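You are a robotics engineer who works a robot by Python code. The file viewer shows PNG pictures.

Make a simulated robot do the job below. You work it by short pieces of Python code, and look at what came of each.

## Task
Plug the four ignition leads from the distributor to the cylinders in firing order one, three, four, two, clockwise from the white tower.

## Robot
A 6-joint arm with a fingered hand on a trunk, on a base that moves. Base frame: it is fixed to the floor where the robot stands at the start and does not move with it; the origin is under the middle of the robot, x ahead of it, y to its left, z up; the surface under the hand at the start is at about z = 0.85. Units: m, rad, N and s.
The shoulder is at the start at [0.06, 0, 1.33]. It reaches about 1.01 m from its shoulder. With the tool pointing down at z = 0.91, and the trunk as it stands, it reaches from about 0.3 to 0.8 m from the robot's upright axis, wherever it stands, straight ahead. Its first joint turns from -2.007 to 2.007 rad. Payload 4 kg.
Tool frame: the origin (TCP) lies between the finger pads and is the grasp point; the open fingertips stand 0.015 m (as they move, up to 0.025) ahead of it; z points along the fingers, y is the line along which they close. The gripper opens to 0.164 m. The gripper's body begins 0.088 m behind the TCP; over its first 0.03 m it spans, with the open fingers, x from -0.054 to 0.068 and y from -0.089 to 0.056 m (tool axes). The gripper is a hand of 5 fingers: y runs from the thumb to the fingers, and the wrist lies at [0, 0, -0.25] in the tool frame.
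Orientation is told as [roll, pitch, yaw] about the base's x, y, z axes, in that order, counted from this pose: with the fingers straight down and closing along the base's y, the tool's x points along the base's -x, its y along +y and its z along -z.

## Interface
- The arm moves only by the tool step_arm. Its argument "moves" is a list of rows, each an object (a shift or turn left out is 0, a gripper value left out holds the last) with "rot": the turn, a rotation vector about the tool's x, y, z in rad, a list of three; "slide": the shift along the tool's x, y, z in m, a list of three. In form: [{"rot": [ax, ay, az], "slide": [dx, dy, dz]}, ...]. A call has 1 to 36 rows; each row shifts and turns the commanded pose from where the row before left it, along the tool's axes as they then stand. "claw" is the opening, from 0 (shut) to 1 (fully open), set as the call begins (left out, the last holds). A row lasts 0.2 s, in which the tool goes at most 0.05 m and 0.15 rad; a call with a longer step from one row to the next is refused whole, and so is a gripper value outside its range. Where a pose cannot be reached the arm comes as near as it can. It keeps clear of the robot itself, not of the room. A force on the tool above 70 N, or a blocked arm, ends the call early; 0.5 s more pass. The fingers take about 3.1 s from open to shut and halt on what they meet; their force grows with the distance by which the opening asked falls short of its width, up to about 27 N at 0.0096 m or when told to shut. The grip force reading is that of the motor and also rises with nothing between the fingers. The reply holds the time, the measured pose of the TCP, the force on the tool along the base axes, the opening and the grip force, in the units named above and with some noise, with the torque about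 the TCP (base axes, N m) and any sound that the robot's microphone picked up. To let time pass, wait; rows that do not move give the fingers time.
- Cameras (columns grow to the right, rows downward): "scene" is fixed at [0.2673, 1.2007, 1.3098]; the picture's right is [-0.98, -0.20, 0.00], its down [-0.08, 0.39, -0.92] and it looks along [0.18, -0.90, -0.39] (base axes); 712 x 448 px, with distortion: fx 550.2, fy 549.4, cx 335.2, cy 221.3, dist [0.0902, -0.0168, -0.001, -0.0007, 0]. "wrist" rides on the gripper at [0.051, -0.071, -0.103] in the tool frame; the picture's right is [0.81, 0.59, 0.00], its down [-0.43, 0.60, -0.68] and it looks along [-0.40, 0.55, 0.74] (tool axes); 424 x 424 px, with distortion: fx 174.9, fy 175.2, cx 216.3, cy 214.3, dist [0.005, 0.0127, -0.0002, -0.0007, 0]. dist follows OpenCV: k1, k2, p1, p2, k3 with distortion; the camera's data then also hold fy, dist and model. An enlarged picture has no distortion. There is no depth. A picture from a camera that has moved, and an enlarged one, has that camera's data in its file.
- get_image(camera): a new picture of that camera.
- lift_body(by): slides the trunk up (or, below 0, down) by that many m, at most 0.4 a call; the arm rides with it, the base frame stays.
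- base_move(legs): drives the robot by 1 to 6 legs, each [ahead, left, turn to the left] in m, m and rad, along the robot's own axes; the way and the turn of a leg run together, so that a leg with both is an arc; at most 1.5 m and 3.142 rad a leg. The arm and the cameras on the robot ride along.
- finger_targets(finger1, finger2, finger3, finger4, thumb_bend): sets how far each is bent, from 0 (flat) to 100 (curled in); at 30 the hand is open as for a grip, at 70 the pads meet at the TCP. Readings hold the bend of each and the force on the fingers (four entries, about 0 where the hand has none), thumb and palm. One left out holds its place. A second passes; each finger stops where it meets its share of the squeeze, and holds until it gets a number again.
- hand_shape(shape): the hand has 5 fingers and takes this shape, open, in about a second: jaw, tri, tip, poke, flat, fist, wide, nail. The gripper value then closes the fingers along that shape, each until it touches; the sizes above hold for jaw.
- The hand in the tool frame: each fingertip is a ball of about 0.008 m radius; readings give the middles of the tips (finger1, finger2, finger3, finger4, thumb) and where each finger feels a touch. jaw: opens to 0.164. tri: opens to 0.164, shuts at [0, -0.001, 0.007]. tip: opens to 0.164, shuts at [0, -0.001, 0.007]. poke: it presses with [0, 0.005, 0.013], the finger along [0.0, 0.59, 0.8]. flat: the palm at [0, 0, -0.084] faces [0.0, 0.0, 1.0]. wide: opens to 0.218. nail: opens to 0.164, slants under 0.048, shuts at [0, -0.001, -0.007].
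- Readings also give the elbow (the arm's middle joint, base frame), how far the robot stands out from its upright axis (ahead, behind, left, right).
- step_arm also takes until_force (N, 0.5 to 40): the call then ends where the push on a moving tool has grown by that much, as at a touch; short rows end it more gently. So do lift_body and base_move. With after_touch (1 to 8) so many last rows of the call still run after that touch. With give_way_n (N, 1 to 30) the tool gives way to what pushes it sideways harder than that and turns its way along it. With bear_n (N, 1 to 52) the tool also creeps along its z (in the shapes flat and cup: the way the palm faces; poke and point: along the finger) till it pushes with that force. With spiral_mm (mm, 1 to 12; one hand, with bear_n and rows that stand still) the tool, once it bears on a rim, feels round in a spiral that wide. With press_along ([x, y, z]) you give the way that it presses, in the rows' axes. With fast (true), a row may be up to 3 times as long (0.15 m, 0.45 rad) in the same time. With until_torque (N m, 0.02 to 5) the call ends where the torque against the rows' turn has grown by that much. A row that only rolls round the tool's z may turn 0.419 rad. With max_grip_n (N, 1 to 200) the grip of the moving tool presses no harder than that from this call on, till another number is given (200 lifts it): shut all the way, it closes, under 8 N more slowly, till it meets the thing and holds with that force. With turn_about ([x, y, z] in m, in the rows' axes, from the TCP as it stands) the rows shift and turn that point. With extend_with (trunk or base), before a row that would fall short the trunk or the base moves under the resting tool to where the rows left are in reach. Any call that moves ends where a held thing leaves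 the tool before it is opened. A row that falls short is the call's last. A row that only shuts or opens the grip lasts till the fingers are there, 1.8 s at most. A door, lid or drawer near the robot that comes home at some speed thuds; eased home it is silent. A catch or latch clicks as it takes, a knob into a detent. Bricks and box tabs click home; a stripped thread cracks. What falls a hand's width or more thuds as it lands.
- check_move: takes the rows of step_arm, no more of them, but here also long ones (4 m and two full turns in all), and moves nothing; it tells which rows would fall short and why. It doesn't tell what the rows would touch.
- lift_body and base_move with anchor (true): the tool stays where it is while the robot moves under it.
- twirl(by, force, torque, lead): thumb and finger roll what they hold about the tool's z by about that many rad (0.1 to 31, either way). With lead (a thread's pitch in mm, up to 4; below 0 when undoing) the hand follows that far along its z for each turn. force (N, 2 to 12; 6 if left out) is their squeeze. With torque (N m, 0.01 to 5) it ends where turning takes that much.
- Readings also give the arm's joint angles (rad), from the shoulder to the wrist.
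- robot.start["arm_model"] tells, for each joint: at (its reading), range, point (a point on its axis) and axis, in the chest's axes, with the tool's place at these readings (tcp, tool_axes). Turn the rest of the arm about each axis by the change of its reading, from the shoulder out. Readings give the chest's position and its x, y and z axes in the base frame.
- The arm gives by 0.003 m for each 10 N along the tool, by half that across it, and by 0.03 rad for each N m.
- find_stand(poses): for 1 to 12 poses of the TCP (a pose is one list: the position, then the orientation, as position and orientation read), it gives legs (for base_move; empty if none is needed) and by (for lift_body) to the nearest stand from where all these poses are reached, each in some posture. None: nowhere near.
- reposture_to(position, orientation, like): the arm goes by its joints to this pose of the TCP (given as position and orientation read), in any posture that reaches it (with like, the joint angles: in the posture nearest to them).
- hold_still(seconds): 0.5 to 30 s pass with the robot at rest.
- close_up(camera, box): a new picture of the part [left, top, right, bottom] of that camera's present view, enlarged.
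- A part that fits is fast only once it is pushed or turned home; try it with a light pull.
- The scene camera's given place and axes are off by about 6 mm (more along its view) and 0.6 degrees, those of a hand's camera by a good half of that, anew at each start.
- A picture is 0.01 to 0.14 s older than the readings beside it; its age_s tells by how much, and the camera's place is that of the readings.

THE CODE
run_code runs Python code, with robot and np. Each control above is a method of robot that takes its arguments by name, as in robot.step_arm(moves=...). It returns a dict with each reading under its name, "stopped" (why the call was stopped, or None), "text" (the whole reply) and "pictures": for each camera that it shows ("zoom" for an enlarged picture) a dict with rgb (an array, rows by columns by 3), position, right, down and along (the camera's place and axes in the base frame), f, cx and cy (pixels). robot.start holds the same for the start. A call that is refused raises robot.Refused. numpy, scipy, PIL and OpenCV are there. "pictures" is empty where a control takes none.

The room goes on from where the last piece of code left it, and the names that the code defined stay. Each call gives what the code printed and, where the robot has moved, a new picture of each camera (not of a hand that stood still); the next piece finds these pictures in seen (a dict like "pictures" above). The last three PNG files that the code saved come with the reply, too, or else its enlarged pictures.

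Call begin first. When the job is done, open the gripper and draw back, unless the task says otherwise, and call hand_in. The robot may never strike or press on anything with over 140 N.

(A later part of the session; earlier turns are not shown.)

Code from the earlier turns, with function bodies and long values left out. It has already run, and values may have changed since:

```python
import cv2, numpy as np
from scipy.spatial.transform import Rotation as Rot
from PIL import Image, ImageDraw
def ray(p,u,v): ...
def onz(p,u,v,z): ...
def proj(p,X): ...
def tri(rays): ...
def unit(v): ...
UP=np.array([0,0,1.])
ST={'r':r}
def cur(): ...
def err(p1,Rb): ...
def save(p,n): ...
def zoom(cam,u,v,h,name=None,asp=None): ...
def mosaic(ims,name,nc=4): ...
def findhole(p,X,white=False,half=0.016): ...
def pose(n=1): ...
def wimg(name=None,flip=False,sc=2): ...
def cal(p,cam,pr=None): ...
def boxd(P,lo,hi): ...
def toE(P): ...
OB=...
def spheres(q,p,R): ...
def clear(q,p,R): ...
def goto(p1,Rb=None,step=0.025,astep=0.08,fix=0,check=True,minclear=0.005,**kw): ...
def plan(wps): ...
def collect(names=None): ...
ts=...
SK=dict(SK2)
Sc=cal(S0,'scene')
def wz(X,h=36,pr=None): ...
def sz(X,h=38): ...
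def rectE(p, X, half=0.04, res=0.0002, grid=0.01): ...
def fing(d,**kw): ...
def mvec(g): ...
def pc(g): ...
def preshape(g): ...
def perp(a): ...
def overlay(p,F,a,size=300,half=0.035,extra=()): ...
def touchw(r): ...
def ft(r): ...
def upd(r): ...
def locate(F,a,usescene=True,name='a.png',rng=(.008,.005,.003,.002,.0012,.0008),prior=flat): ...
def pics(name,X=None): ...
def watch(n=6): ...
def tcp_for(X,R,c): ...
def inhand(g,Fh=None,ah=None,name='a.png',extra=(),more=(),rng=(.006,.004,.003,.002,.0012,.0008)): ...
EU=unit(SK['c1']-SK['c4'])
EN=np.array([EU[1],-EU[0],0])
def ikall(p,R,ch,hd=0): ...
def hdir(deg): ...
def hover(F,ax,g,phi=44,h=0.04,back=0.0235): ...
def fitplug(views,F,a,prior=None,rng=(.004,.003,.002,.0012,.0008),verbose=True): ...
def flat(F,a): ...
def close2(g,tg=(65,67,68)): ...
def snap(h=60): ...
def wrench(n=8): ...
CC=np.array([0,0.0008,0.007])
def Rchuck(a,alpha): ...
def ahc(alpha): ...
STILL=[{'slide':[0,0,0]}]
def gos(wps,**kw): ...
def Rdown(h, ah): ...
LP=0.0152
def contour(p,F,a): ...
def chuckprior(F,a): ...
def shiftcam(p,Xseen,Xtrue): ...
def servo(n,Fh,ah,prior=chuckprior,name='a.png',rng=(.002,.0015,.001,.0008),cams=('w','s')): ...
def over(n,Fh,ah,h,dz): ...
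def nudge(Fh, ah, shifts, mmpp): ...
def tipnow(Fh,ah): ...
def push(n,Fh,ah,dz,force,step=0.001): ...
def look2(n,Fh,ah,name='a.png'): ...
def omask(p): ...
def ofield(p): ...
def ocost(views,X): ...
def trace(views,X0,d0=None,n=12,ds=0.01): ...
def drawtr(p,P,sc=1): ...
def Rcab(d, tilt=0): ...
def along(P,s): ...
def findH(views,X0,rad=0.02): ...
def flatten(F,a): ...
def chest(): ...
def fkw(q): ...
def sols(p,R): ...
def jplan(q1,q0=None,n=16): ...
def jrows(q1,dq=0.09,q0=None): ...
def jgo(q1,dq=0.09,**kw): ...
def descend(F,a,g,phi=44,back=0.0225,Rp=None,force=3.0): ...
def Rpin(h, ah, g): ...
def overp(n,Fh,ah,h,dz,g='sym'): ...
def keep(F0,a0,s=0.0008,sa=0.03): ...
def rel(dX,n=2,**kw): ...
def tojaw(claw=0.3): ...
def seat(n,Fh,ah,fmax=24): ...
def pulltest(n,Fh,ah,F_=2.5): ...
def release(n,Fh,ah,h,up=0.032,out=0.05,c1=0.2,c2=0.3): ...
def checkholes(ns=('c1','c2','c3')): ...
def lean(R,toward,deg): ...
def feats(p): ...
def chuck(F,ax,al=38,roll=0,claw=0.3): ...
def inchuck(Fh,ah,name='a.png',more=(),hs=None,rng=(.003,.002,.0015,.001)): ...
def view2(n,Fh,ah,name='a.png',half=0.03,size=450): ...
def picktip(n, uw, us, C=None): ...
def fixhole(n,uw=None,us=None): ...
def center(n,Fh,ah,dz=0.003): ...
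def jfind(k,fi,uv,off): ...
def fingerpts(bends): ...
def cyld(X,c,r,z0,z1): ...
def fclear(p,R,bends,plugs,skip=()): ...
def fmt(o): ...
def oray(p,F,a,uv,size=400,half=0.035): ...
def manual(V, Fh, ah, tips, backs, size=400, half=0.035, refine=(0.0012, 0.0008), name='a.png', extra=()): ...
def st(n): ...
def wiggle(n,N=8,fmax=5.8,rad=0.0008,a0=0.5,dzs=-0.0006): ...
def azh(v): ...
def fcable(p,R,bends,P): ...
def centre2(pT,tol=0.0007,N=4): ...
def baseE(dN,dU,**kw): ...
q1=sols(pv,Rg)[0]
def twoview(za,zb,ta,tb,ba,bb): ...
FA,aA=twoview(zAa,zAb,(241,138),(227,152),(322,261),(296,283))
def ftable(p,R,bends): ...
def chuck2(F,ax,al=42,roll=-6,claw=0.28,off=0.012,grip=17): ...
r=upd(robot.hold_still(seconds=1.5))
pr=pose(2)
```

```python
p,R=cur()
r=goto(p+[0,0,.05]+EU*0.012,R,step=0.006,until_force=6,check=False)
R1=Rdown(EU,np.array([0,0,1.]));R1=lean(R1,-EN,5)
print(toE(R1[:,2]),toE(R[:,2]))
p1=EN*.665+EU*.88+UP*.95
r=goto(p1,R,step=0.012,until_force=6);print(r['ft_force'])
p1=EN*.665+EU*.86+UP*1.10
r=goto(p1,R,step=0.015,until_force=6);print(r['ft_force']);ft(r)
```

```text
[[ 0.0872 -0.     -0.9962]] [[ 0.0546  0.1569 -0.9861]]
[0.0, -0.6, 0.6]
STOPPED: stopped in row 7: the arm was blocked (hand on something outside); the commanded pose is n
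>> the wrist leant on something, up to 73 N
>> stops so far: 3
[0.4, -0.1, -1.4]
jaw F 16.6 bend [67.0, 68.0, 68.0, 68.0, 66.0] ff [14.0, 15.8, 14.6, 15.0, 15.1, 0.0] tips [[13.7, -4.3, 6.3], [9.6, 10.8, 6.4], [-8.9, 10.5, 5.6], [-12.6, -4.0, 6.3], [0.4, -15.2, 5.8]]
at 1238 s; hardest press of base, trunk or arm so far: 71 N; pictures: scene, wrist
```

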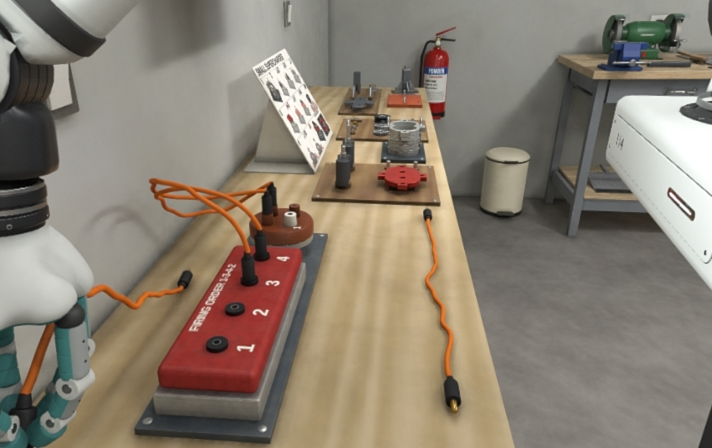

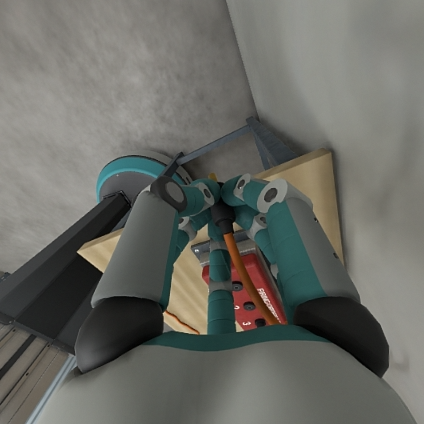

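```python
r=ST['r'];print(r['text'][-900:])
p,R=cur();print('tcp',toE(p),'wrist',toE(p-0.25*R[:,2]),'elbow',toE(r['elbow']))
HIT=(p.copy(),R.copy(),np.array(r['joint angles']))
r=goto(p+[0,0,-.05],R,step=0.01,until_force=6,check=False);print(r['text'][-400:])
up=robot.close_up(camera='scene',box=[0,0,356,224])
```

```text
7, -0.0043, 0.0063], [0.0096, 0.0108, 0.0064], [-0.0089, 0.0105, 0.0056], [-0.0126, -0.004, 0.0063], [0.0004, -0.0152, 0.0058]]
touch: [[0.0091, -0.0045, 0.0062], [0.0051, 0.0072, 0.0046], [-0.0052, 0.0068, 0.0047], [-0.0083, -0.0036, 0.0056], [-0.0004, -0.0099, 0.0085]]
joint angles: [-0.454, 0.89, 0.0, 1.368, 0.183, 0.824, 1.609]
elbow: [0.2619, 0.7409, 1.4848]
joints allow a turn about the tool's z of: [1.396, -4.538]
the wrist leant on something, up to 73 N
trunk travel left (down, up): [-0.821, 0.169]
robot x, y, heading: [-0.0677, 0.6089, -0.009]
stands out: [0.691, 0.327, 0.408, 0.308]
chest position: [-0.0679, 0.6134, 1.295]
chest axes: [[1.0, -0.0072, -0.0011], [0.0072, 1.0, -0.0013], [0.0011, 0.0013, 1.0]]
hardest press of base, trunk or arm so far: 71 N
stops so far: 3
stopped in row 7: the arm was blocked (hand on something outside); the commanded pose is now the measured one
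tcp [[0.6507 0.8649 1.0114]] wrist [[0.6473 0.8288 1.2587]] elbow [[0.3316 0.7125 1.4848]]
>> the wrist leant on something, up to 10 N
 the tool's z of: [1.396, -4.538]
the wrist leant on something, up to 10 N
trunk travel left (down, up): [-0.821, 0.169]
robot x, y, heading: [-0.0681, 0.6089, -0.009]
stands out: [0.692, 0.327, 0.409, 0.308]
chest position: [-0.0668, 0.6127, 1.2938]
chest axes: [[1.0, -0.0069, -0.0021], [0.0069, 1.0, -0.0021], [0.0021, 0.0021, 1.0]]
hardest press of base, trunk or arm so far: 71 N
stops so far: 3
at 1241 s; hardest press of base, trunk or arm so far: 71 N; pictures: scene, wrist, 1649_zoom.png
```

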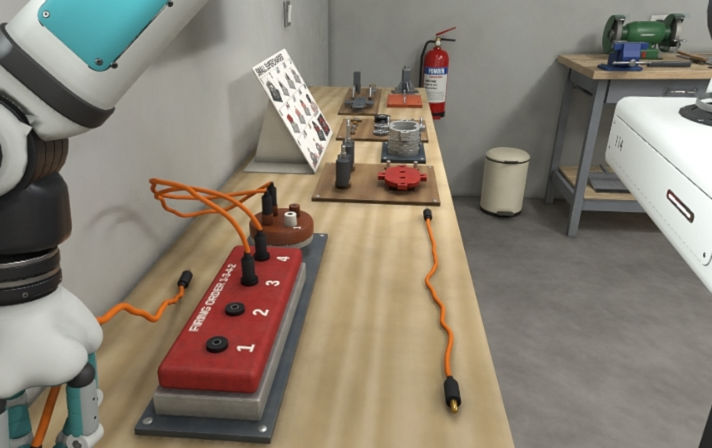

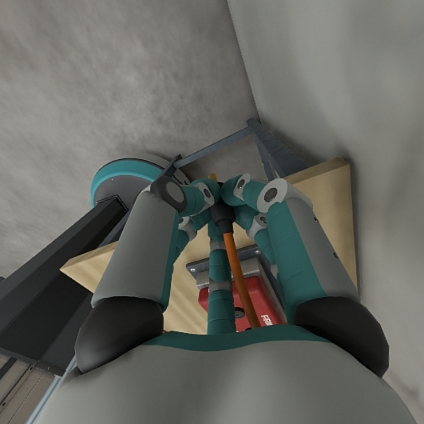

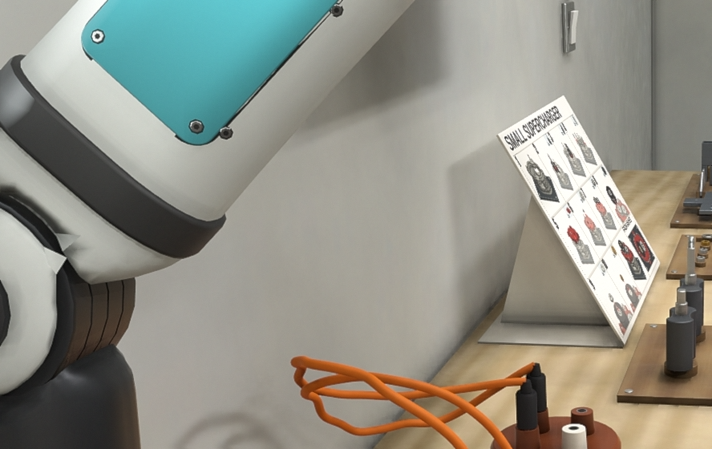

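```python
OB['over2']=(np.array([0.66,0.70,1.24]),np.array([0.85,1.2,2.0]))
p,R=cur()
r=goto(EN*.56+EU*.86+UP*.98,R,step=0.012,until_force=8,minclear=-0.05);print(r['ft_force'])
Rl=Rdown(hdir(-20),ahc(55));pl=EN*.53+EU*.82+UP*1.06
qs=sols(pl,Rl);print(qs,ST['r']['joint angles'])
for q in qs: jplan(q)
```

```text
[-0.5, -0.5, -0.1]
[array([-0.5529,  0.4731,  0.    ,  2.4539, -3.0193,  0.7454,  3.1098]), array([-0.5529,  0.4731,  0.    ,  2.4539,  0.1223, -0.7454, -0.0318])] [-0.503, 0.747, 0.0, 1.735, 0.234, 0.597, 1.588]
jplan [-0.5529  0.4731  0.      2.4539 -3.0193  0.7454  3.1098] margin -0.16 (0.042, 'arm-over2') tcp lo [0.5298 0.6772 0.9761] hi [0.5887 0.8614 1.0625]
jplan [-0.5529  0.4731  0.      2.4539  0.1223 -0.7454 -0.0318] margin 0.11 (0.042, 'arm-over2') tcp lo [0.53   0.82   0.9799] hi [0.5653 0.8614 1.06  ]
at 1246 s; hardest press of base, trunk or arm so far: 71 N; pictures: scene, wrist
```

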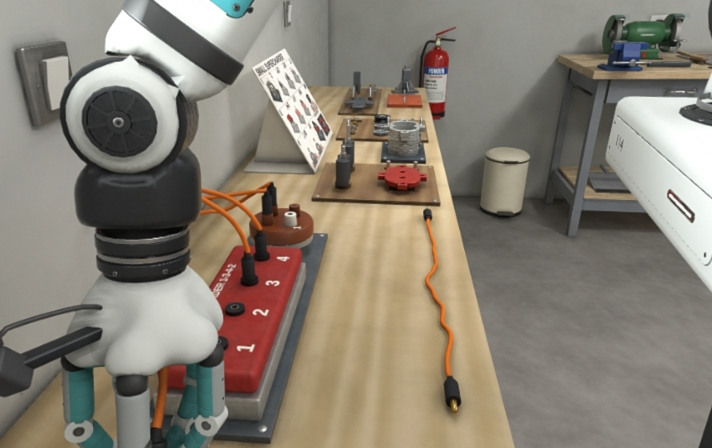

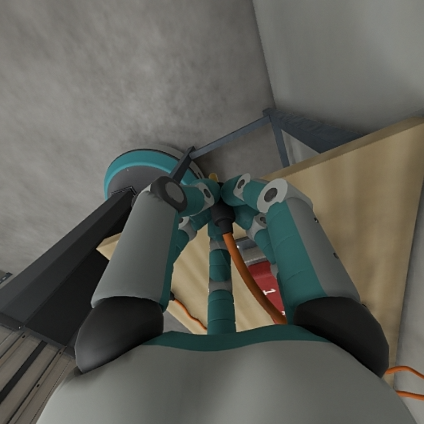

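```python
Rl=Rdown(hdir(5),ahc(48));pl=EN*.55+EU*.82+UP*1.06
q1=sols(pl,Rl)[1];r=jgo(q1,dq=0.07,until_force=8);ft(r)
PL1=pose(3);WL1=cal(wimg(),'wrist',PL1);Image.fromarray(WL1['rgb'][::-1,::-1]).resize((848,848),Image.LANCZOS).save('a.png')
```

```text
jplan [-0.7236  0.4872  0.      2.2696  1.0598 -0.5871 -0.4574] margin 0.3 (0.042, 'arm-over2') tcp lo [0.55   0.82   0.9838] hi [0.5693 0.9044 1.06  ]
Traceback (most recent call last):
  File "code152", line 2, in <module>
    q1=sols(pl,Rl)[1];r=jgo(q1,dq=0.07,until_force=8);ft(r)
                        ~~~^^^^^^^^^^^^^^^^^^^^^^^^^^
  File "code62", line 32, in jgo
    if not t.startswith('every row'): raise RuntimeError(t)
                                      ^^^^^^^^^^^^^^^^^^^^^
RuntimeError: would fall short: row 16, 18, 19, 20, 21, 22, 23, 24, 25, 26, 27, 28 (row 16: the arm can't take that pose from this posture; short by 0.003 m and 0.052 rad; another posture of the arm reaches the last pose; with extend_with the robot looks for a place from which the rows are in reach)
fingertips at the last pose, as now bent (base frame): [[0.472, 0.881, 1.051], [0.481, 0.876, 1.061], [0.481, 0.858, 1.061], [0.472, 0.854, 1.051], [0.464, 0.867, 1.043]]
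at 1246 s; hardest press of base, trunk or arm so far: 71 N; pictures: scene, wrist
```

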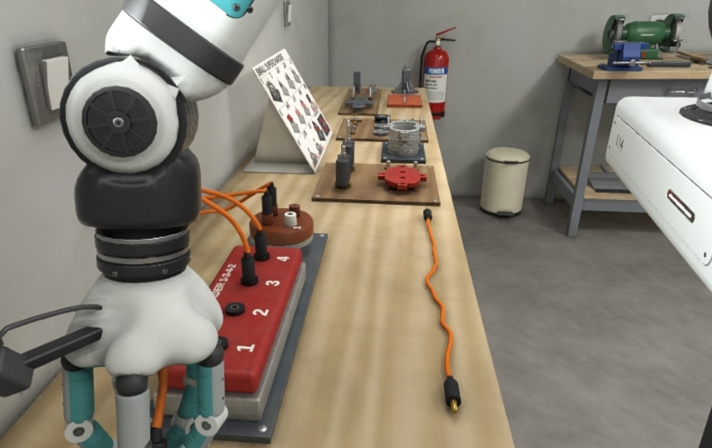

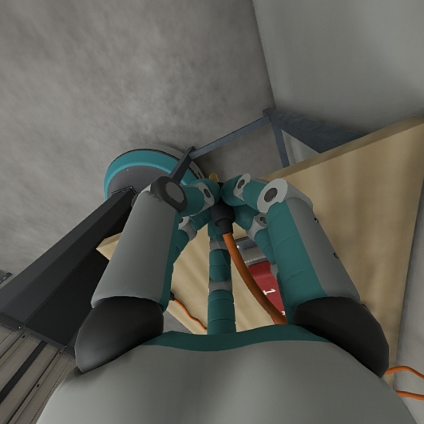

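```python
q0=np.array(ST['r']['joint angles'])
Rl=Rdown(hdir(-20),ahc(50));pl=EN*.55+EU*.82+UP*1.05
q2=sols(pl,Rl)[1];print(q2)
qm=q0.copy();qm[4]=q2[4];qm[6]=q2[6];qm[1]-=0.08
r=jgo(qm,dq=0.09,until_force=8);ft(r)
r=jgo(q2,dq=0.07,until_force=8);ft(r)
PL1=pose(3);WL1=cal(wimg(),'wrist',PL1);Image.fromarray(WL1['rgb'][::-1,::-1]).resize((848,848),Image.LANCZOS).save('a.png')
```

```text
[-0.5243  0.4865  0.      2.3687  0.1006 -0.5861 -0.0371]
jplan [-0.503   0.667   0.      1.735   0.1006  0.597  -0.0371] margin 0.82 (0.039, 'arm-over2') tcp lo [0.5581 0.8523 0.9838] hi [0.5842 0.8614 1.0279]
q err [ 0.      0.001   0.     -0.007  -0.0096  0.01    0.0131]
jaw F 17.3 bend [68.0, 68.0, 68.0, 68.0, 66.0] ff [15.5, 15.5, 15.6, 16.1, 15.4, 0.1] tips [[14.0, -4.8, 6.6], [8.8, 8.7, 6.3], [-8.9, 10.5, 5.6], [-12.6, -4.0, 6.3], [0.2, -15.5, 5.2]]
jplan [-0.5243  0.4865  0.      2.3687  0.1006 -0.5861 -0.0371] margin 0.2 (0.037, 'arm-over2') tcp lo [0.55   0.8201 1.016 ] hi [0.5865 0.8517 1.05  ]
q err [ 0.0043  0.0025  0.      0.0013 -0.0186 -0.0069  0.0111]
jaw F 16.9 bend [68.0, 68.0, 68.0, 68.0, 66.0] ff [15.4, 15.6, 15.6, 16.0, 15.6, 0.1] tips [[14.0, -4.8, 6.6], [8.8, 8.7, 6.3], [-8.9, 10.5, 5.6], [-12.6, -4.0, 6.3], [0.2, -14.5, 4.6]]
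at 1256 s; hardest press of base, trunk or arm so far: 71 N; pictures: scene, wrist, a.png
```

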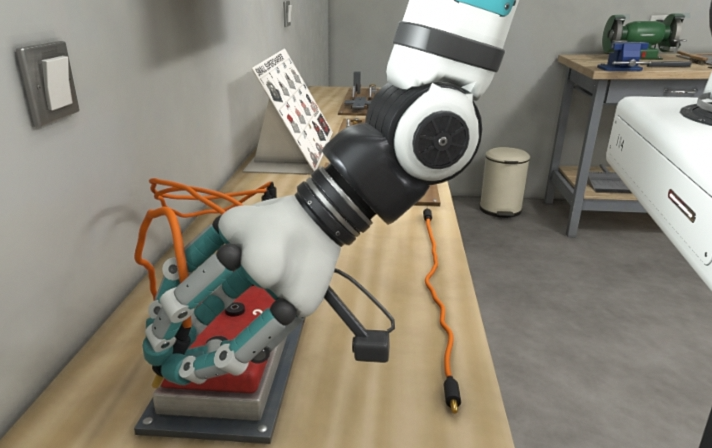

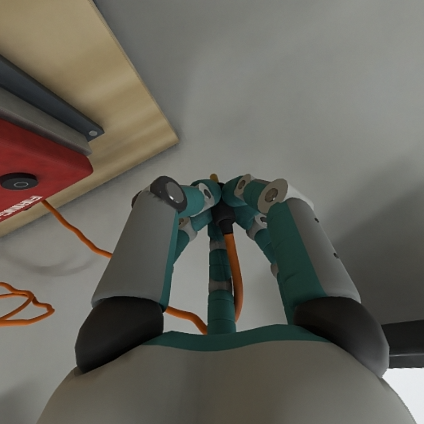

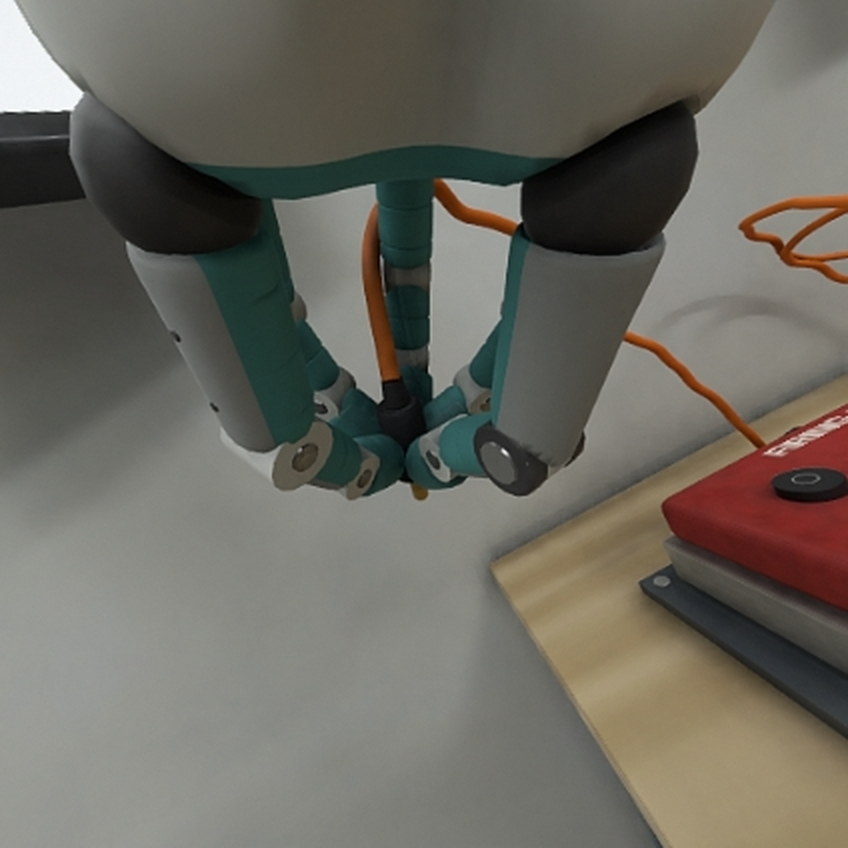

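```python
def uv_(x,y): return 423-((x+.5)/2-.5),423-((y+.5)/2-.5)
for x,y in ((2,207),(80,199)):
    o,d=ray(WL1,*uv_(x,y));t=(0.795-o@EN)/(d@EN);X=o+t*d;print('wall',toE(X));zb_=X[2]
for x,y in ((2,139),(68,135)):
    print('front',toE(onz(WL1,*uv_(x,y),zb_)))
print(toE(WL1['position']))
save(zoom('wrist',380,370,50),'a.png')
```

```text
wall [[0.795  1.059  1.3914]]
wall [[0.795  0.9949 1.3736]]
front [[0.7266 0.9898 1.3736]]
front [[0.7394 0.9518 1.3736]]
[[0.4148 0.8226 1.0572]]
at 1256 s; hardest press of base, trunk or arm so far: 71 N; pictures: a.png
```

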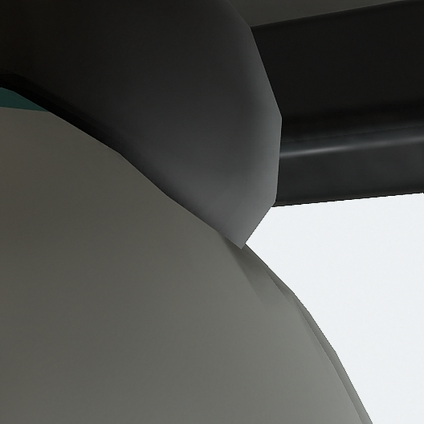

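```python
OB['over2']=(np.array([0.63,0.72,1.24]),np.array([0.85,1.3,2.0]))
p,R=cur();print(toE(p),toE(p-0.25*R[:,2]),toE(ST['r']['elbow']))
r=upd(robot.lift_body(by=0.15,until_force=8));print(r['chest position'],toE(r['position']),r['ft_force']);ft(r)
```

```text
[[0.5505 0.8191 1.0488]] [[0.371  0.752  1.2094]] [[0.2341 0.6917 1.5882]]
[-0.0689, 0.6131, 1.4421] [[0.5505 0.8181 1.1975]] [0.0, 0.1, 0.2]
jaw F 17.2 bend [68.0, 68.0, 68.0, 68.0, 66.0] ff [15.4, 15.6, 15.9, 16.1, 15.9, 0.0] tips [[14.0, -4.8, 6.6], [8.8, 8.7, 6.3], [-8.9, 10.5, 5.6], [-12.6, -4.0, 6.3], [0.2, -14.5, 4.6]]
at 1267 s; hardest press of base, trunk or arm so far: 71 N; pictures: scene, wrist
```

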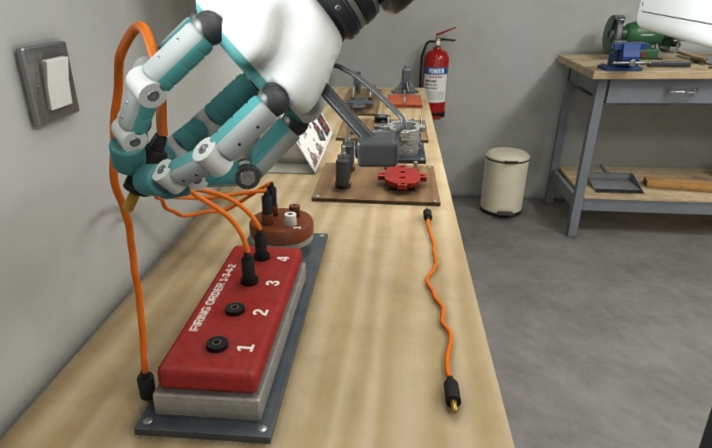

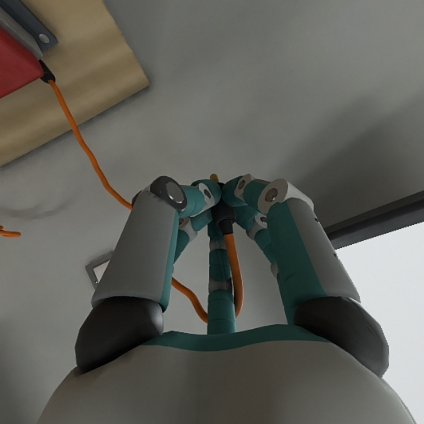

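```python
p,R=cur()
r=goto(p+[0,0,.11]-EN*0.015,R,step=0.01,until_force=8);r=upd(robot.hold_still(seconds=1));ft(r);print(r['joint angles'],toE(r['position']))
PL2=pose(2);WL2=cal(wimg(),'wrist',PL2)
```

```text
jaw F 17.1 bend [68.0, 68.0, 68.0, 68.0, 66.0] ff [15.4, 15.6, 15.9, 16.1, 15.8, 0.0] tips [[14.0, -4.8, 6.6], [8.8, 8.7, 6.3], [-8.9, 10.5, 5.6], [-13.6, -3.4, 6.1], [0.2, -14.5, 4.6]]
[-0.539, 0.122, 0.0, 2.438, 0.211, -0.298, -0.147] [[0.534  0.82   1.3098]]
at 1276 s; hardest press of base, trunk or arm so far: 71 N; pictures: scene, wrist
```

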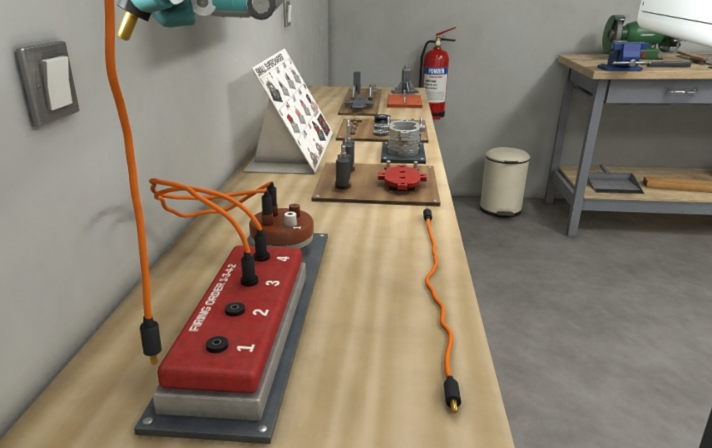

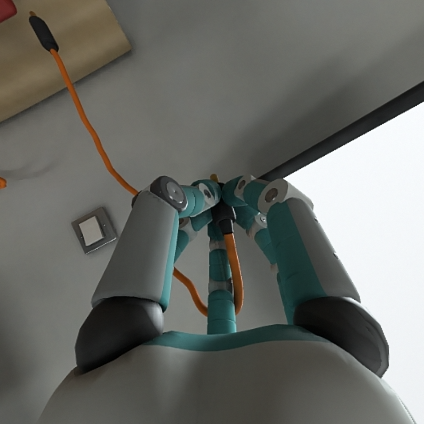

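```python
X,e=tri([ray(Sc,155,364),ray(WL2,31,10)]);print('tip',toE(X),e)
Ru=Rdown(hdir(-20),ahc(8));pu=EN*.44+EU*.77+UP*1.31
qs=sols(pu,Ru);print(qs);jplan(qs[0])
Ru2=Rdown(hdir(100),ahc(8));pu2=EN*.45+EU*.74+UP*1.29
qs2=sols(pu2,Ru2);print(qs2);jplan(qs2[0],qs[0])
```

```text
tip [[0.6253 0.7133 0.9427]] [0.0012191508255869575, 0.0012191508255869755]
[array([-0.496 ,  0.0481,  0.    ,  2.235 , -0.0093,  0.7203,  0.0508]), array([-0.496 ,  0.0481,  0.    ,  2.235 ,  3.1323, -0.7203, -3.0908])]
jplan [-0.496   0.0481  0.      2.235  -0.0093  0.7203  0.0508] margin 0.33 (0.124, 'palm-over2') tcp lo [0.44   0.77   1.2937] hi [0.5345 0.8201 1.3107]
[array([-0.4874,  0.21  ,  0.    ,  2.0928, -0.1488,  0.9198,  2.225 ]), array([-0.4874,  0.21  ,  0.    ,  2.0928,  2.9927, -0.9198, -0.9166])]
jplan [-0.4874  0.21    0.      2.0928 -0.1488  0.9198  2.225 ] margin 0.47 (0.085, 'cam-over2') tcp lo [0.44 0.74 1.29] hi [0.45 0.77 1.31]
at 1276 s; hardest press of base, trunk or arm so far: 71 N; pictures: none, as the robot has not moved
```

```python
pu=EN*.44+EU*.79+UP*1.335
q1=sols(pu,Ru)[0];r=jgo(q1,dq=0.05,until_force=8)
pu2=EN*.45+EU*.76+UP*1.31
q1=sols(pu2,Ru2)[0];r=jgo(q1,dq=0.08,until_force=8);r=upd(robot.hold_still(seconds=1));ft(r)
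PL2=pose(2);WL2=cal(wimg(),'wrist',PL2)
```

```text
jplan [-0.5428  0.0266  0.      2.1861 -0.0177  0.7911  0.1025] margin 0.34 (0.124, 'palm-over2') tcp lo [0.44   0.79   1.3034] hi [0.5345 0.827  1.335 ]
q err [ 0.0038  0.0064  0.     -0.0081  0.0037  0.0079 -0.0035]
jplan [-0.5289  0.1955  0.      2.052  -0.1387  0.979   2.2538] margin 0.43 (0.085, 'cam-over2') tcp lo [0.4414 0.76   1.31  ] hi [0.45   0.7896 1.3351]
q err [-0.0031 -0.0005  0.      0.004  -0.0013 -0.005   0.0042]
jaw F 17.3 bend [68.0, 68.0, 68.0, 68.0, 66.0] ff [16.0, 15.2, 15.5, 16.5, 15.1, 0.1] tips [[14.3, -3.2, 4.2], [10.2, 9.9, 5.6], [-8.6, 9.9, 6.4], [-13.6, -3.4, 6.1], [0.2, -14.5, 4.6]]
at 1293 s; hardest press of base, trunk or arm so far: 71 N; pictures: scene, wrist
```

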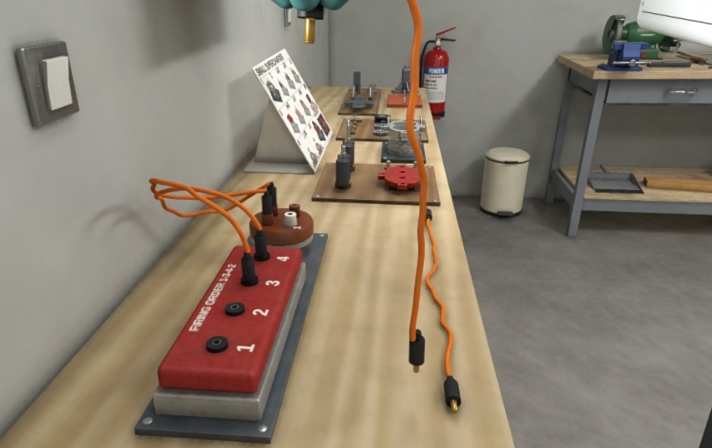

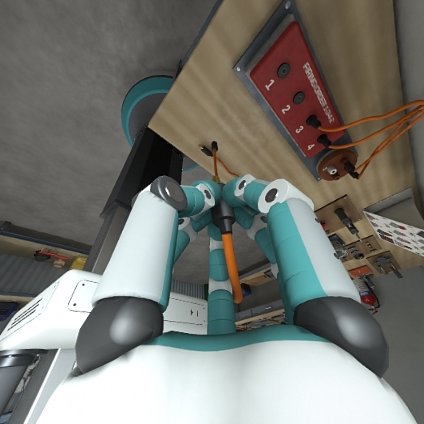

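```python
X,e=tri([ray(Sc,416.5,372),ray(WL2,213,141)]);p,R=cur();print('tip',toE(X),e,'rel',toE(X-p))
off=X-p
tgt=EN*.425+EU*.575+UP*.865
p1=tgt-off;print(toE(p1))
gos([(p1+[0,0,.07],R),(p1,R)],step=0.01,until_force=8);r=upd(robot.hold_still(seconds=1.5));ft(r)
```

```text
tip [[0.3555 0.6445 0.8975]] [0.0043374366552268, 0.004337436655226797] rel [[-0.0937 -0.1172 -0.4102]]
[[0.5187 0.6922 1.2752]]
[0.4501 0.7386 1.3452] [-0.3448  0.2509  0.      1.8786 -0.1489  1.0739  2.0625] {'margin': 0.34, 'err': 0.0, 'jump': 0.01, 'wmin': 0.98, 'clear': (0.016, 'cam-over2')}
[0.4501 0.7386 1.2752] [-0.3448  0.3535  0.      1.9356 -0.1651  0.9163  2.0922] {'margin': 0.35, 'err': 0.0, 'jump': 0.01, 'wmin': 0.92, 'clear': (0.016, 'cam-over2')}
jaw F 16.9 bend [68.0, 68.0, 68.0, 68.0, 66.0] ff [16.0, 15.4, 15.8, 16.6, 15.4, 0.0] tips [[14.3, -3.2, 4.2], [10.2, 9.9, 5.6], [-8.6, 9.9, 6.4], [-12.4, -3.0, 4.8], [0.2, -14.5, 4.6]]
at 1308 s; hardest press of base, trunk or arm so far: 71 N; pictures: scene, wrist
```

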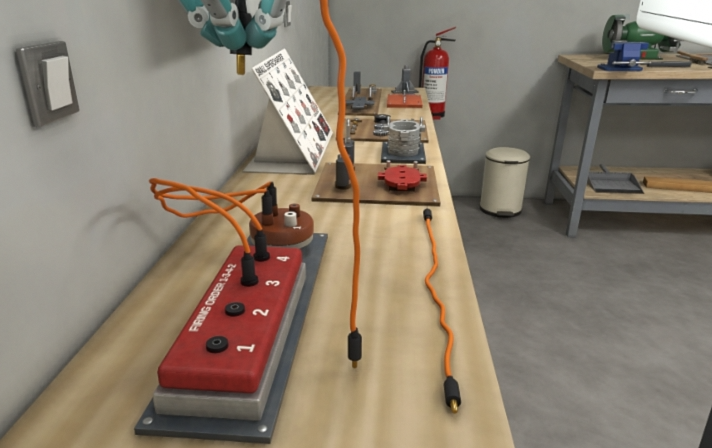

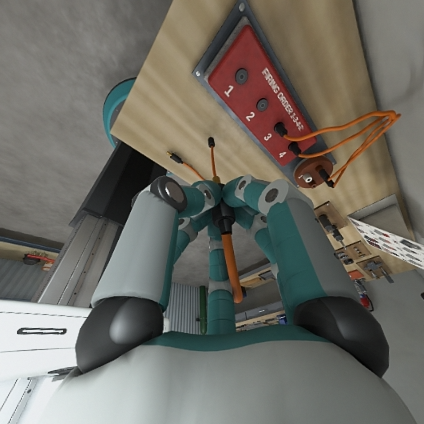

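```python
p,R=cur()
W=[p+[0,0,-.018],p+[0,0,-.04]-EU*0.045,p+[0,0,-.075]-EU*0.085,p+[0,0,-.14]-EU*0.105+EN*0.02]
for w in W: r=goto(w,R,step=0.006,until_force=8)
r=upd(robot.hold_still(seconds=1));ft(r);print(toE(r['position']))
```

```text
jaw F 16.2 bend [68.0, 68.0, 68.0, 68.0, 66.0] ff [16.0, 15.2, 15.8, 16.7, 15.5, 0.0] tips [[14.3, -3.2, 4.2], [10.2, 9.9, 5.6], [-7.8, 9.6, 6.6], [-12.4, -3.0, 4.8], [0.2, -14.5, 4.6]]
[[0.5385 0.5876 1.1347]]
at 1323 s; hardest press of base, trunk or arm so far: 71 N; pictures: scene, wrist
```

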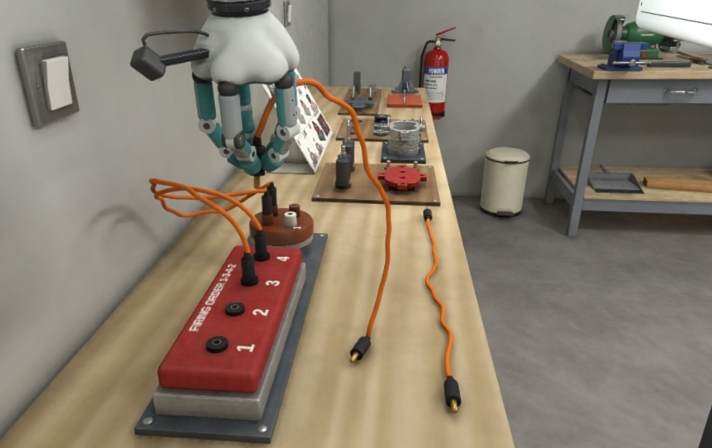

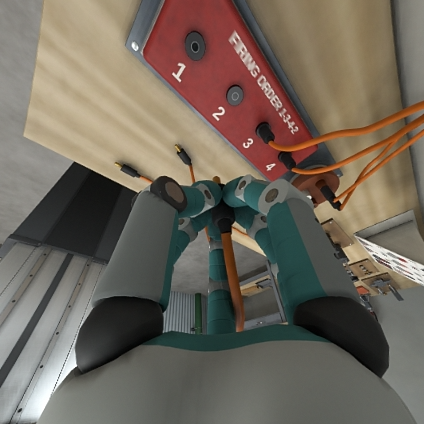

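```python
h=hdir(105);ah=ahc(6);Fh=CC+0.021*ah
pA,RA=over('c2',Fh,ah,h,0.08);pB_,_=over('c2',Fh,ah,h,0.014)
print(fclear(*over('c2',Fh,ah,h,-0.0155),[67]*5,['c3','c4'],['c2']))
gos([(pA,RA),(pB_,RA)],step=0.008,until_force=6);r=goto(pB_,RA,fix=1);ft(r)
view2('c2',Fh,ah)
```

```text
('c3', np.float64(30.4), 1)
[0.5263 0.6265 1.0493] [-0.0836  0.9133  0.      1.7004 -0.1924  0.5626  1.9781] {'margin': 0.65, 'err': 0.0, 'jump': 0.02, 'wmin': 0.56, 'clear': (0.032, 'cam-over2')}
[0.5263 0.6265 0.9833] [-0.0835  1.0692  0.      1.6187 -0.2185  0.4899  2.0082] {'margin': 0.86, 'err': 0.0, 'jump': 0.01, 'wmin': 0.49, 'clear': (0.063, 'arm-over2')}
jaw F 17.0 bend [68.0, 68.0, 68.0, 68.0, 66.0] ff [16.3, 15.3, 15.8, 16.9, 15.4, 0.1] tips [[14.3, -3.2, 4.2], [10.2, 9.9, 5.6], [-7.8, 9.6, 6.6], [-12.4, -3.0, 4.8], [0.2, -14.5, 4.6]]
w hole 0.69 [-2.6 -0.5  0. ]
  mark [217. 129.]
  mark [223. 207.]
s hole 0.92 [-0.1  0.   0. ]
  mark [229. 363.]
  mark [227. 250.]
tip-hole [-0.9 -0.4 13.7]
at 1334 s; hardest press of base, trunk or arm so far: 71 N; pictures: scene, wrist, a.png
```

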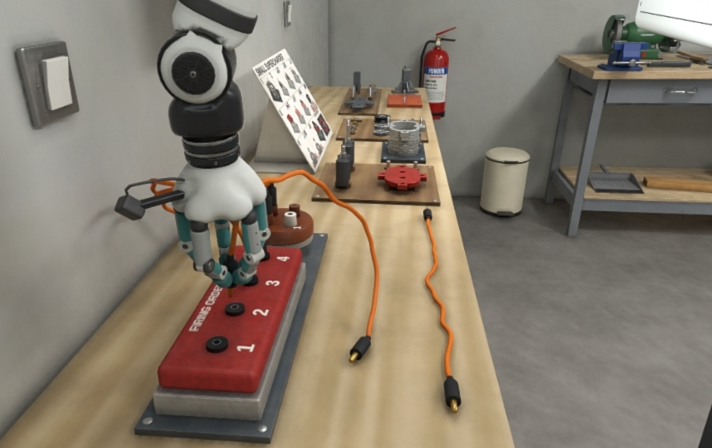

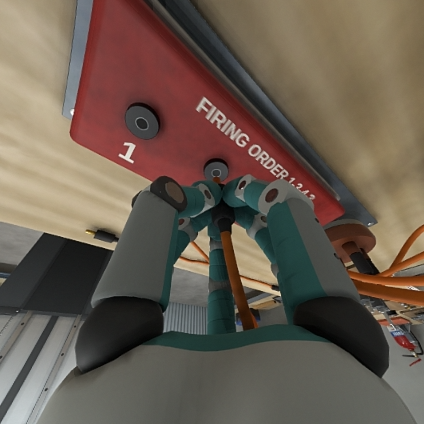

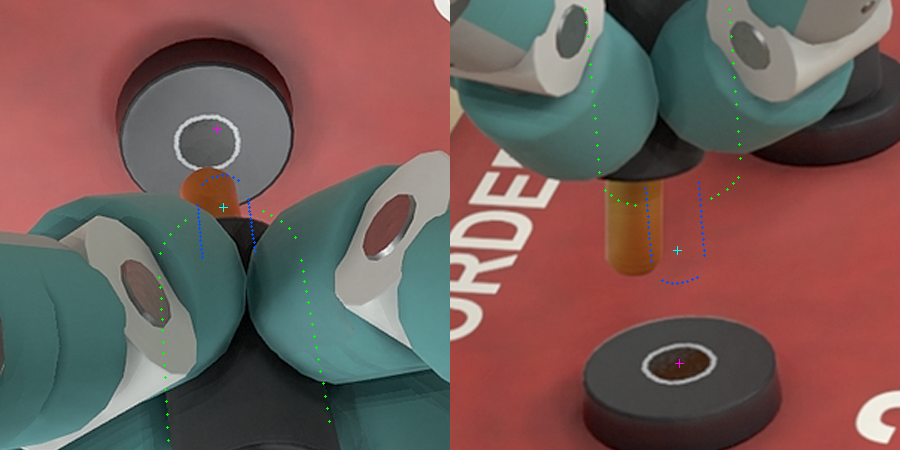

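```python
V,pr,size=ST['v2']
tips=np.array(ST['r']['fingertips'])
for (p_,A) in V:
    print([ (A@np.r_[proj(p_,pr[0]+pr[1]@t)[0],1]).round(0) for t in tips])
W_=cal(wimg(),'wrist',pr)
for n in ('c1','c2'):
    z_=wz(SK[n],30,pr);Xc,sc,r0,im=findhole(z_,SK[n],False,0.0095);print(n,sc,(Xc-SK[n])*1000)
fixhole('c2',(208,143))
Fh1,ah1=picktip('c2',(210,200),(634,243))
a_=wz(pr[0]+pr[1]@(Fh-0.02*ah),60,pr);b_=sz(pr[0]+pr[1]@(Fh-0.02*ah),38)
mosaic([overlay(v,pr[0]+pr[1]@Fh1,pr[1]@ah1,450,0.055) for v in (a_,b_)],'a.png',2)
```

```text
[array([331., 313.]), array([361., 396.]), array([232., 456.]), array([137., 420.]), array([162., 305.])]
[array([93.,  9.]), array([174., -31.]), array([296.,   0.]), array([278.,  48.]), array([144.,  80.])]
c1 0.8352704048156738 [-3.  -0.1  0. ]
c2 0.6651756763458252 [-2.6 -0.6  0. ]
miss mm [0.04 0.04] Fh [ 0.0022 -0.0047  0.0243] ah [ 0.0712 -0.242   0.9677] alpha 14.6 tip-hole [ 3.2  4.8 17.2] axis [ 0.0968  0.1236 -0.9876]
at 1334 s; hardest press of base, trunk or arm so far: 71 N; pictures: a.png
```

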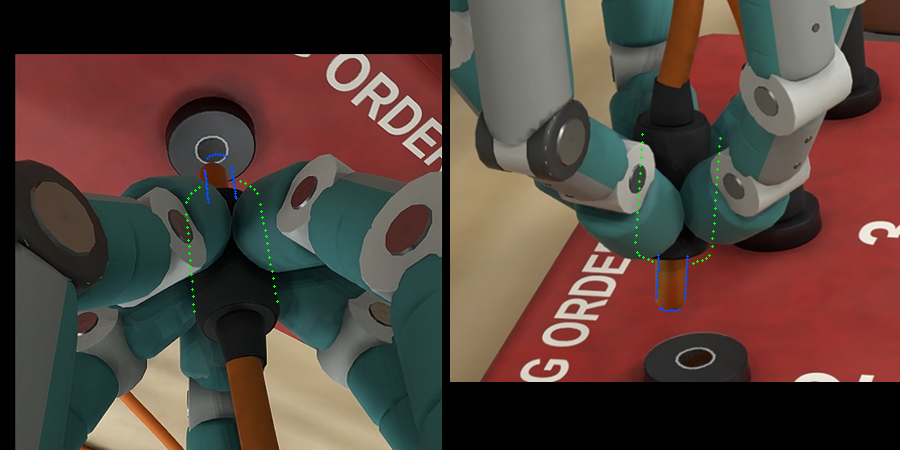

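```python
SK0={k:v.copy() for k,v in SK.items()};ts_0=np.array(ts).copy();Sc0=dict(Sc)
def setoff(DP):
    global ts,Sc,DPc
    DPc=np.array(DP,float)
    for k in SK0: SK[k]=SK0[k]-DPc
    ts=ts_0-DPc;Sc={**Sc0,'position':np.array(Sc0['position'])-DPc}
setoff([0.0028,0.0003,0])
Fold,aold=Fh1.copy(),ah1.copy()
# rays of my marks, taken from the last mosaic (drawn before the shift)
F_=pr[0]+pr[1]@Fh1;a2=pr[1]@ah1
def mray(v,uv,shift):
    o,d=oray(v,F_,a2,uv,450,0.055);return o-shift,d
rt=[mray(a_,(215,180),0*DPc),mray(b_,(671-450,294),DPc)];rb=[mray(a_,(243,345),0*DPc),mray(b_,(673-450,100),DPc)]
X,e=tri(rt);a1=unit(np.cross(*[np.cross(t[1],b[1]) for t,b in zip(rt,rb)]));a1*=-np.sign(a1[2])
ah=pr[1].T@a1;Fh=pr[1].T@(X-(LP-0.0034)*a1-pr[0]);print('miss',e,'Fh',Fh,'ah',ah,'axis',a1,'ring point',Fh-ah*(Fh[2]-0.0065)/ah[2],'tips mean',tips.mean(0))
a_=wz(pr[0]+pr[1]@(Fh-0.02*ah),60,pr);b_=sz(pr[0]+pr[1]@(Fh-0.02*ah),38)
mosaic([overlay(v,pr[0]+pr[1]@Fh,pr[1]@ah,450,0.055,extra=[SK['c2'],pr[0]+pr[1]@(Fh-0.0425*ah)]) for v in (a_,b_)],'a.png',2)
```

```text
miss [0.0002782684379278207, 0.000278268437927894] Fh [ 0.0004 -0.0031  0.0252] ah [ 0.0226 -0.2249  0.9741] axis [ 0.046   0.1138 -0.9924] ring point [0.     0.0012 0.0065] tips mean [ 0.0009 -0.0002  0.0052]
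at 1334 s; hardest press of base, trunk or arm so far: 71 N; pictures: a.png
```

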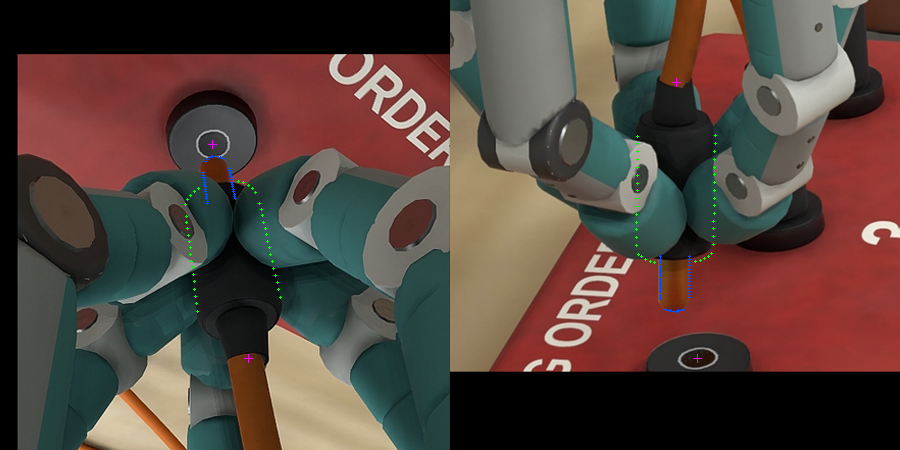

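```python
pA,RA=over('c2',Fh,ah,h,0.015);r=goto(pA,RA,step=0.004,astep=0.03,check=False)
pB_,_=over('c2',Fh,ah,h,0.005);r=goto(pB_,RA,step=0.003,fix=1,check=False);ft(r);print(r['ft_force'])
view2('c2',Fh,ah)
```

```text
jaw F 17.0 bend [68.0, 68.0, 68.0, 68.0, 66.0] ff [16.2, 15.2, 15.8, 17.0, 15.4, 0.0] tips [[14.3, -3.2, 4.2], [10.2, 9.9, 5.6], [-7.8, 9.6, 6.6], [-12.4, -3.0, 4.8], [0.2, -14.5, 4.6]]
[0.0, 0.6, -0.2]
w hole 0.75 [ 1.5 -0.5  0. ]
  mark [214. 155.]
  mark [221. 205.]
s hole 0.91 [-0.1  0.   0. ]
  mark [225. 310.]
  mark [227. 250.]
tip-hole [-0.7 -0.7  5.4]
at 1340 s; hardest press of base, trunk or arm so far: 71 N; pictures: scene, wrist, a.png
```

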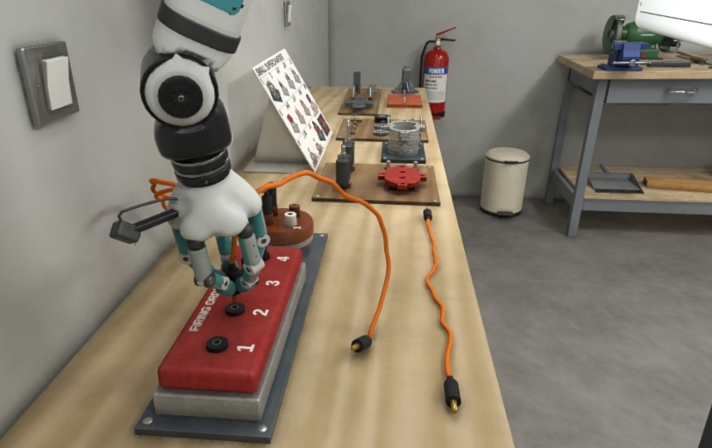

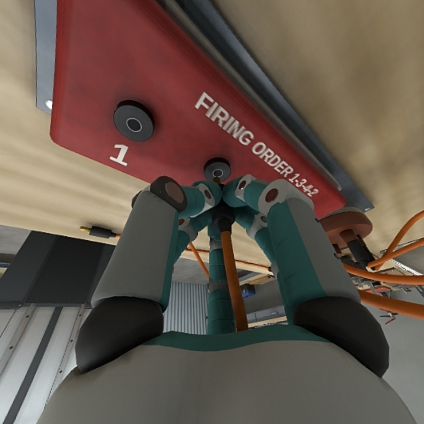

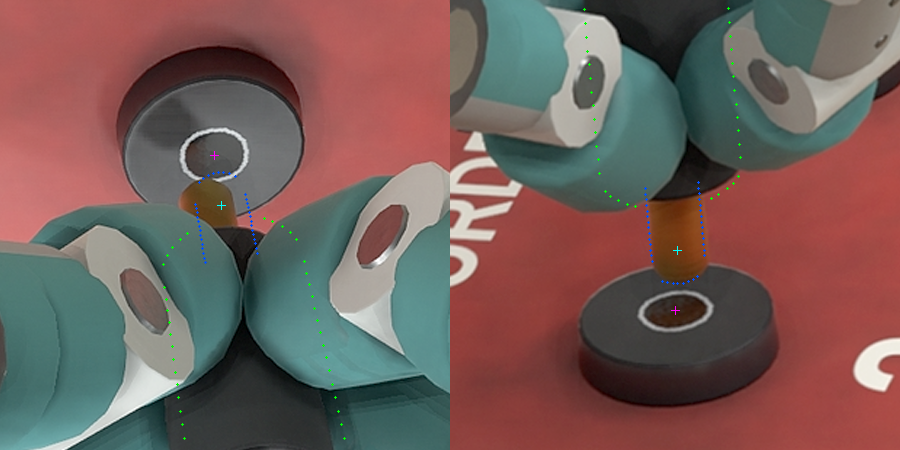

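```python
a_keep=ah.copy()
Fh1,ah1=picktip('c2',(208,211),(679,250),C=Fh-0.019*ah)
tipF=Fh1+(LP-0.0034)*ah1;ah=a_keep;Fh=tipF-(LP-0.0034)*ah
center('c2',Fh,ah,0.003)
view2('c2',Fh,ah)
```

```text
miss mm [0.09 0.09] Fh [-0.0004 -0.0037  0.0238] ah [-0.0226 -0.275   0.9612] alpha 16.0 tip-hole [-1.9  1.2  6.7] axis [-0.0392  0.059  -0.9975]
e [-1.8  1.   3.7]
e [-0.5 -0.6 -1. ]
w hole 0.52 [ 2.  -0.2  0. ]
  mark [217. 174.]
  mark [222. 205.]
s hole 0.73 [-0.1  0.   0. ]
  mark [225. 288.]
  mark [227. 250.]
tip-hole [-0.5 -0.6  2. ]
at 1344 s; hardest press of base, trunk or arm so far: 71 N; pictures: scene, wrist, a.png
```

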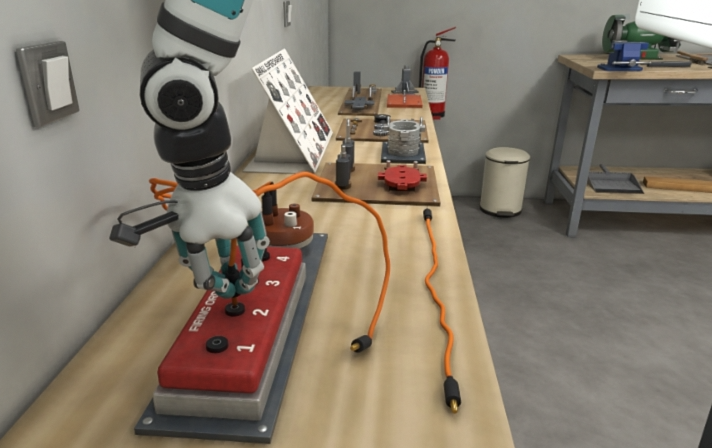

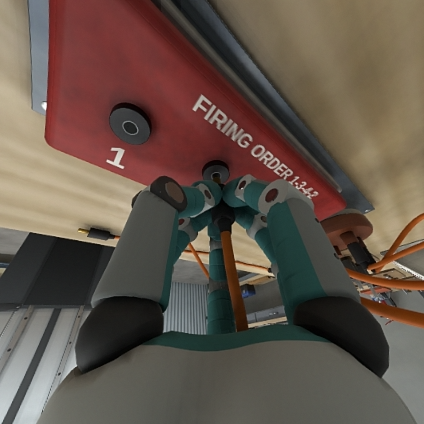

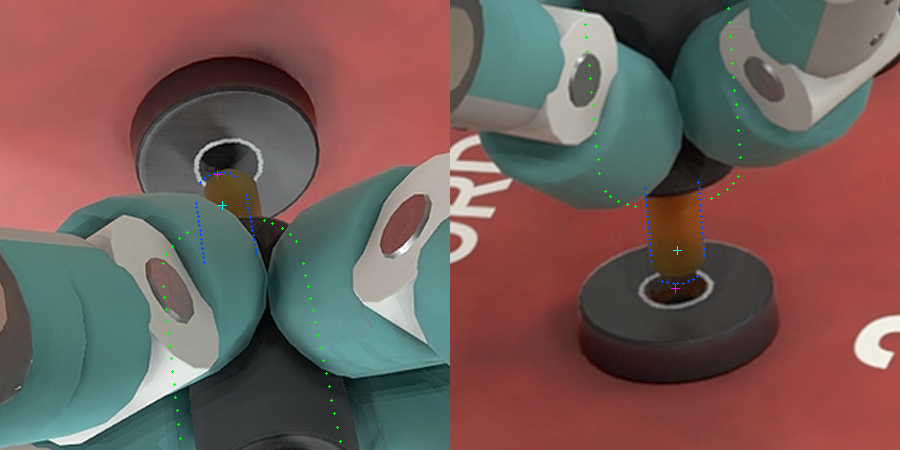

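```python
r=push('c2',Fh,ah,-0.008,4)
ok=wiggle('c2',8,fmax=9,rad=0.0005,dzs=-0.001)
view2('c2',Fh,ah)
```

```text
tip-hole mm [ 1.4  1.9 -4.2] F [-0.51, 0.1, -0.14] ff [15.9, 15.1, 16.0, 17.4, 15.2, 0.0]
[ 1.4  1.9 -4.2] [-0.99, -0.16, 0.2] [15.9, 15.3, 16.0, 17.4, 15.2, 0.1] [68.0, 68.0, 68.0, 68.0, 66.0]
[ 1.   1.6 -4.5] [-0.27, 0.39, 2.19] [16.3, 15.5, 15.9, 17.2, 15.7, 0.0] [68.0, 68.0, 68.0, 68.0, 66.0]
[ 0.4 -0.2 -5.2] [-0.16, 1.96, 3.25] [16.4, 15.2, 15.9, 17.4, 17.1, 0.0] [68.0, 68.0, 68.0, 68.0, 66.0]
[ 0.4  0.3 -6.7] [0.82, 0.09, 4.32] [16.7, 15.7, 16.0, 17.4, 15.9, 0.0] [68.0, 68.0, 68.0, 68.0, 66.0]
[ 0.1  0.1 -6.9] [1.22, 0.22, 4.49] [17.0, 15.8, 15.9, 17.1, 16.2, 0.1] [68.0, 68.0, 68.0, 68.0, 66.0]
[ 2.3  0.2 -8.4] [0.5, 2.25, 3.34] [16.7, 15.6, 15.8, 17.3, 17.2, 0.0] [68.0, 68.0, 68.0, 68.0, 66.0]
[-0.7 -0.8 -9.9] [1.92, 2.34, 3.41] [17.1, 15.6, 15.8, 17.0, 17.3, 0.1] [68.0, 68.0, 68.0, 68.0, 66.0]
[  0.6  -0.3 -10.5] [1.8, -0.11, 4.5] [17.1, 15.9, 16.1, 17.0, 15.9, 0.0] [68.0, 68.0, 68.0, 68.0, 66.0]
[  0.7  -0.1 -10.8] [1.51, -0.18, 5.56] [17.1, 16.3, 16.2, 17.1, 15.5, 0.1] [68.0, 68.0, 68.0, 68.0, 66.0]
w hole 0.11 [-3.  -0.8  0. ]
  mark [223. 247.]
  mark [222. 205.]
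s hole 0.37 [-0.1  0.   0. ]
  mark [227. 202.]
  mark [227. 250.]
tip-hole [  0.8  -0.2 -10.9]
at 1360 s; hardest press of base, trunk or arm so far: 71 N; pictures: scene, wrist, a.png
```

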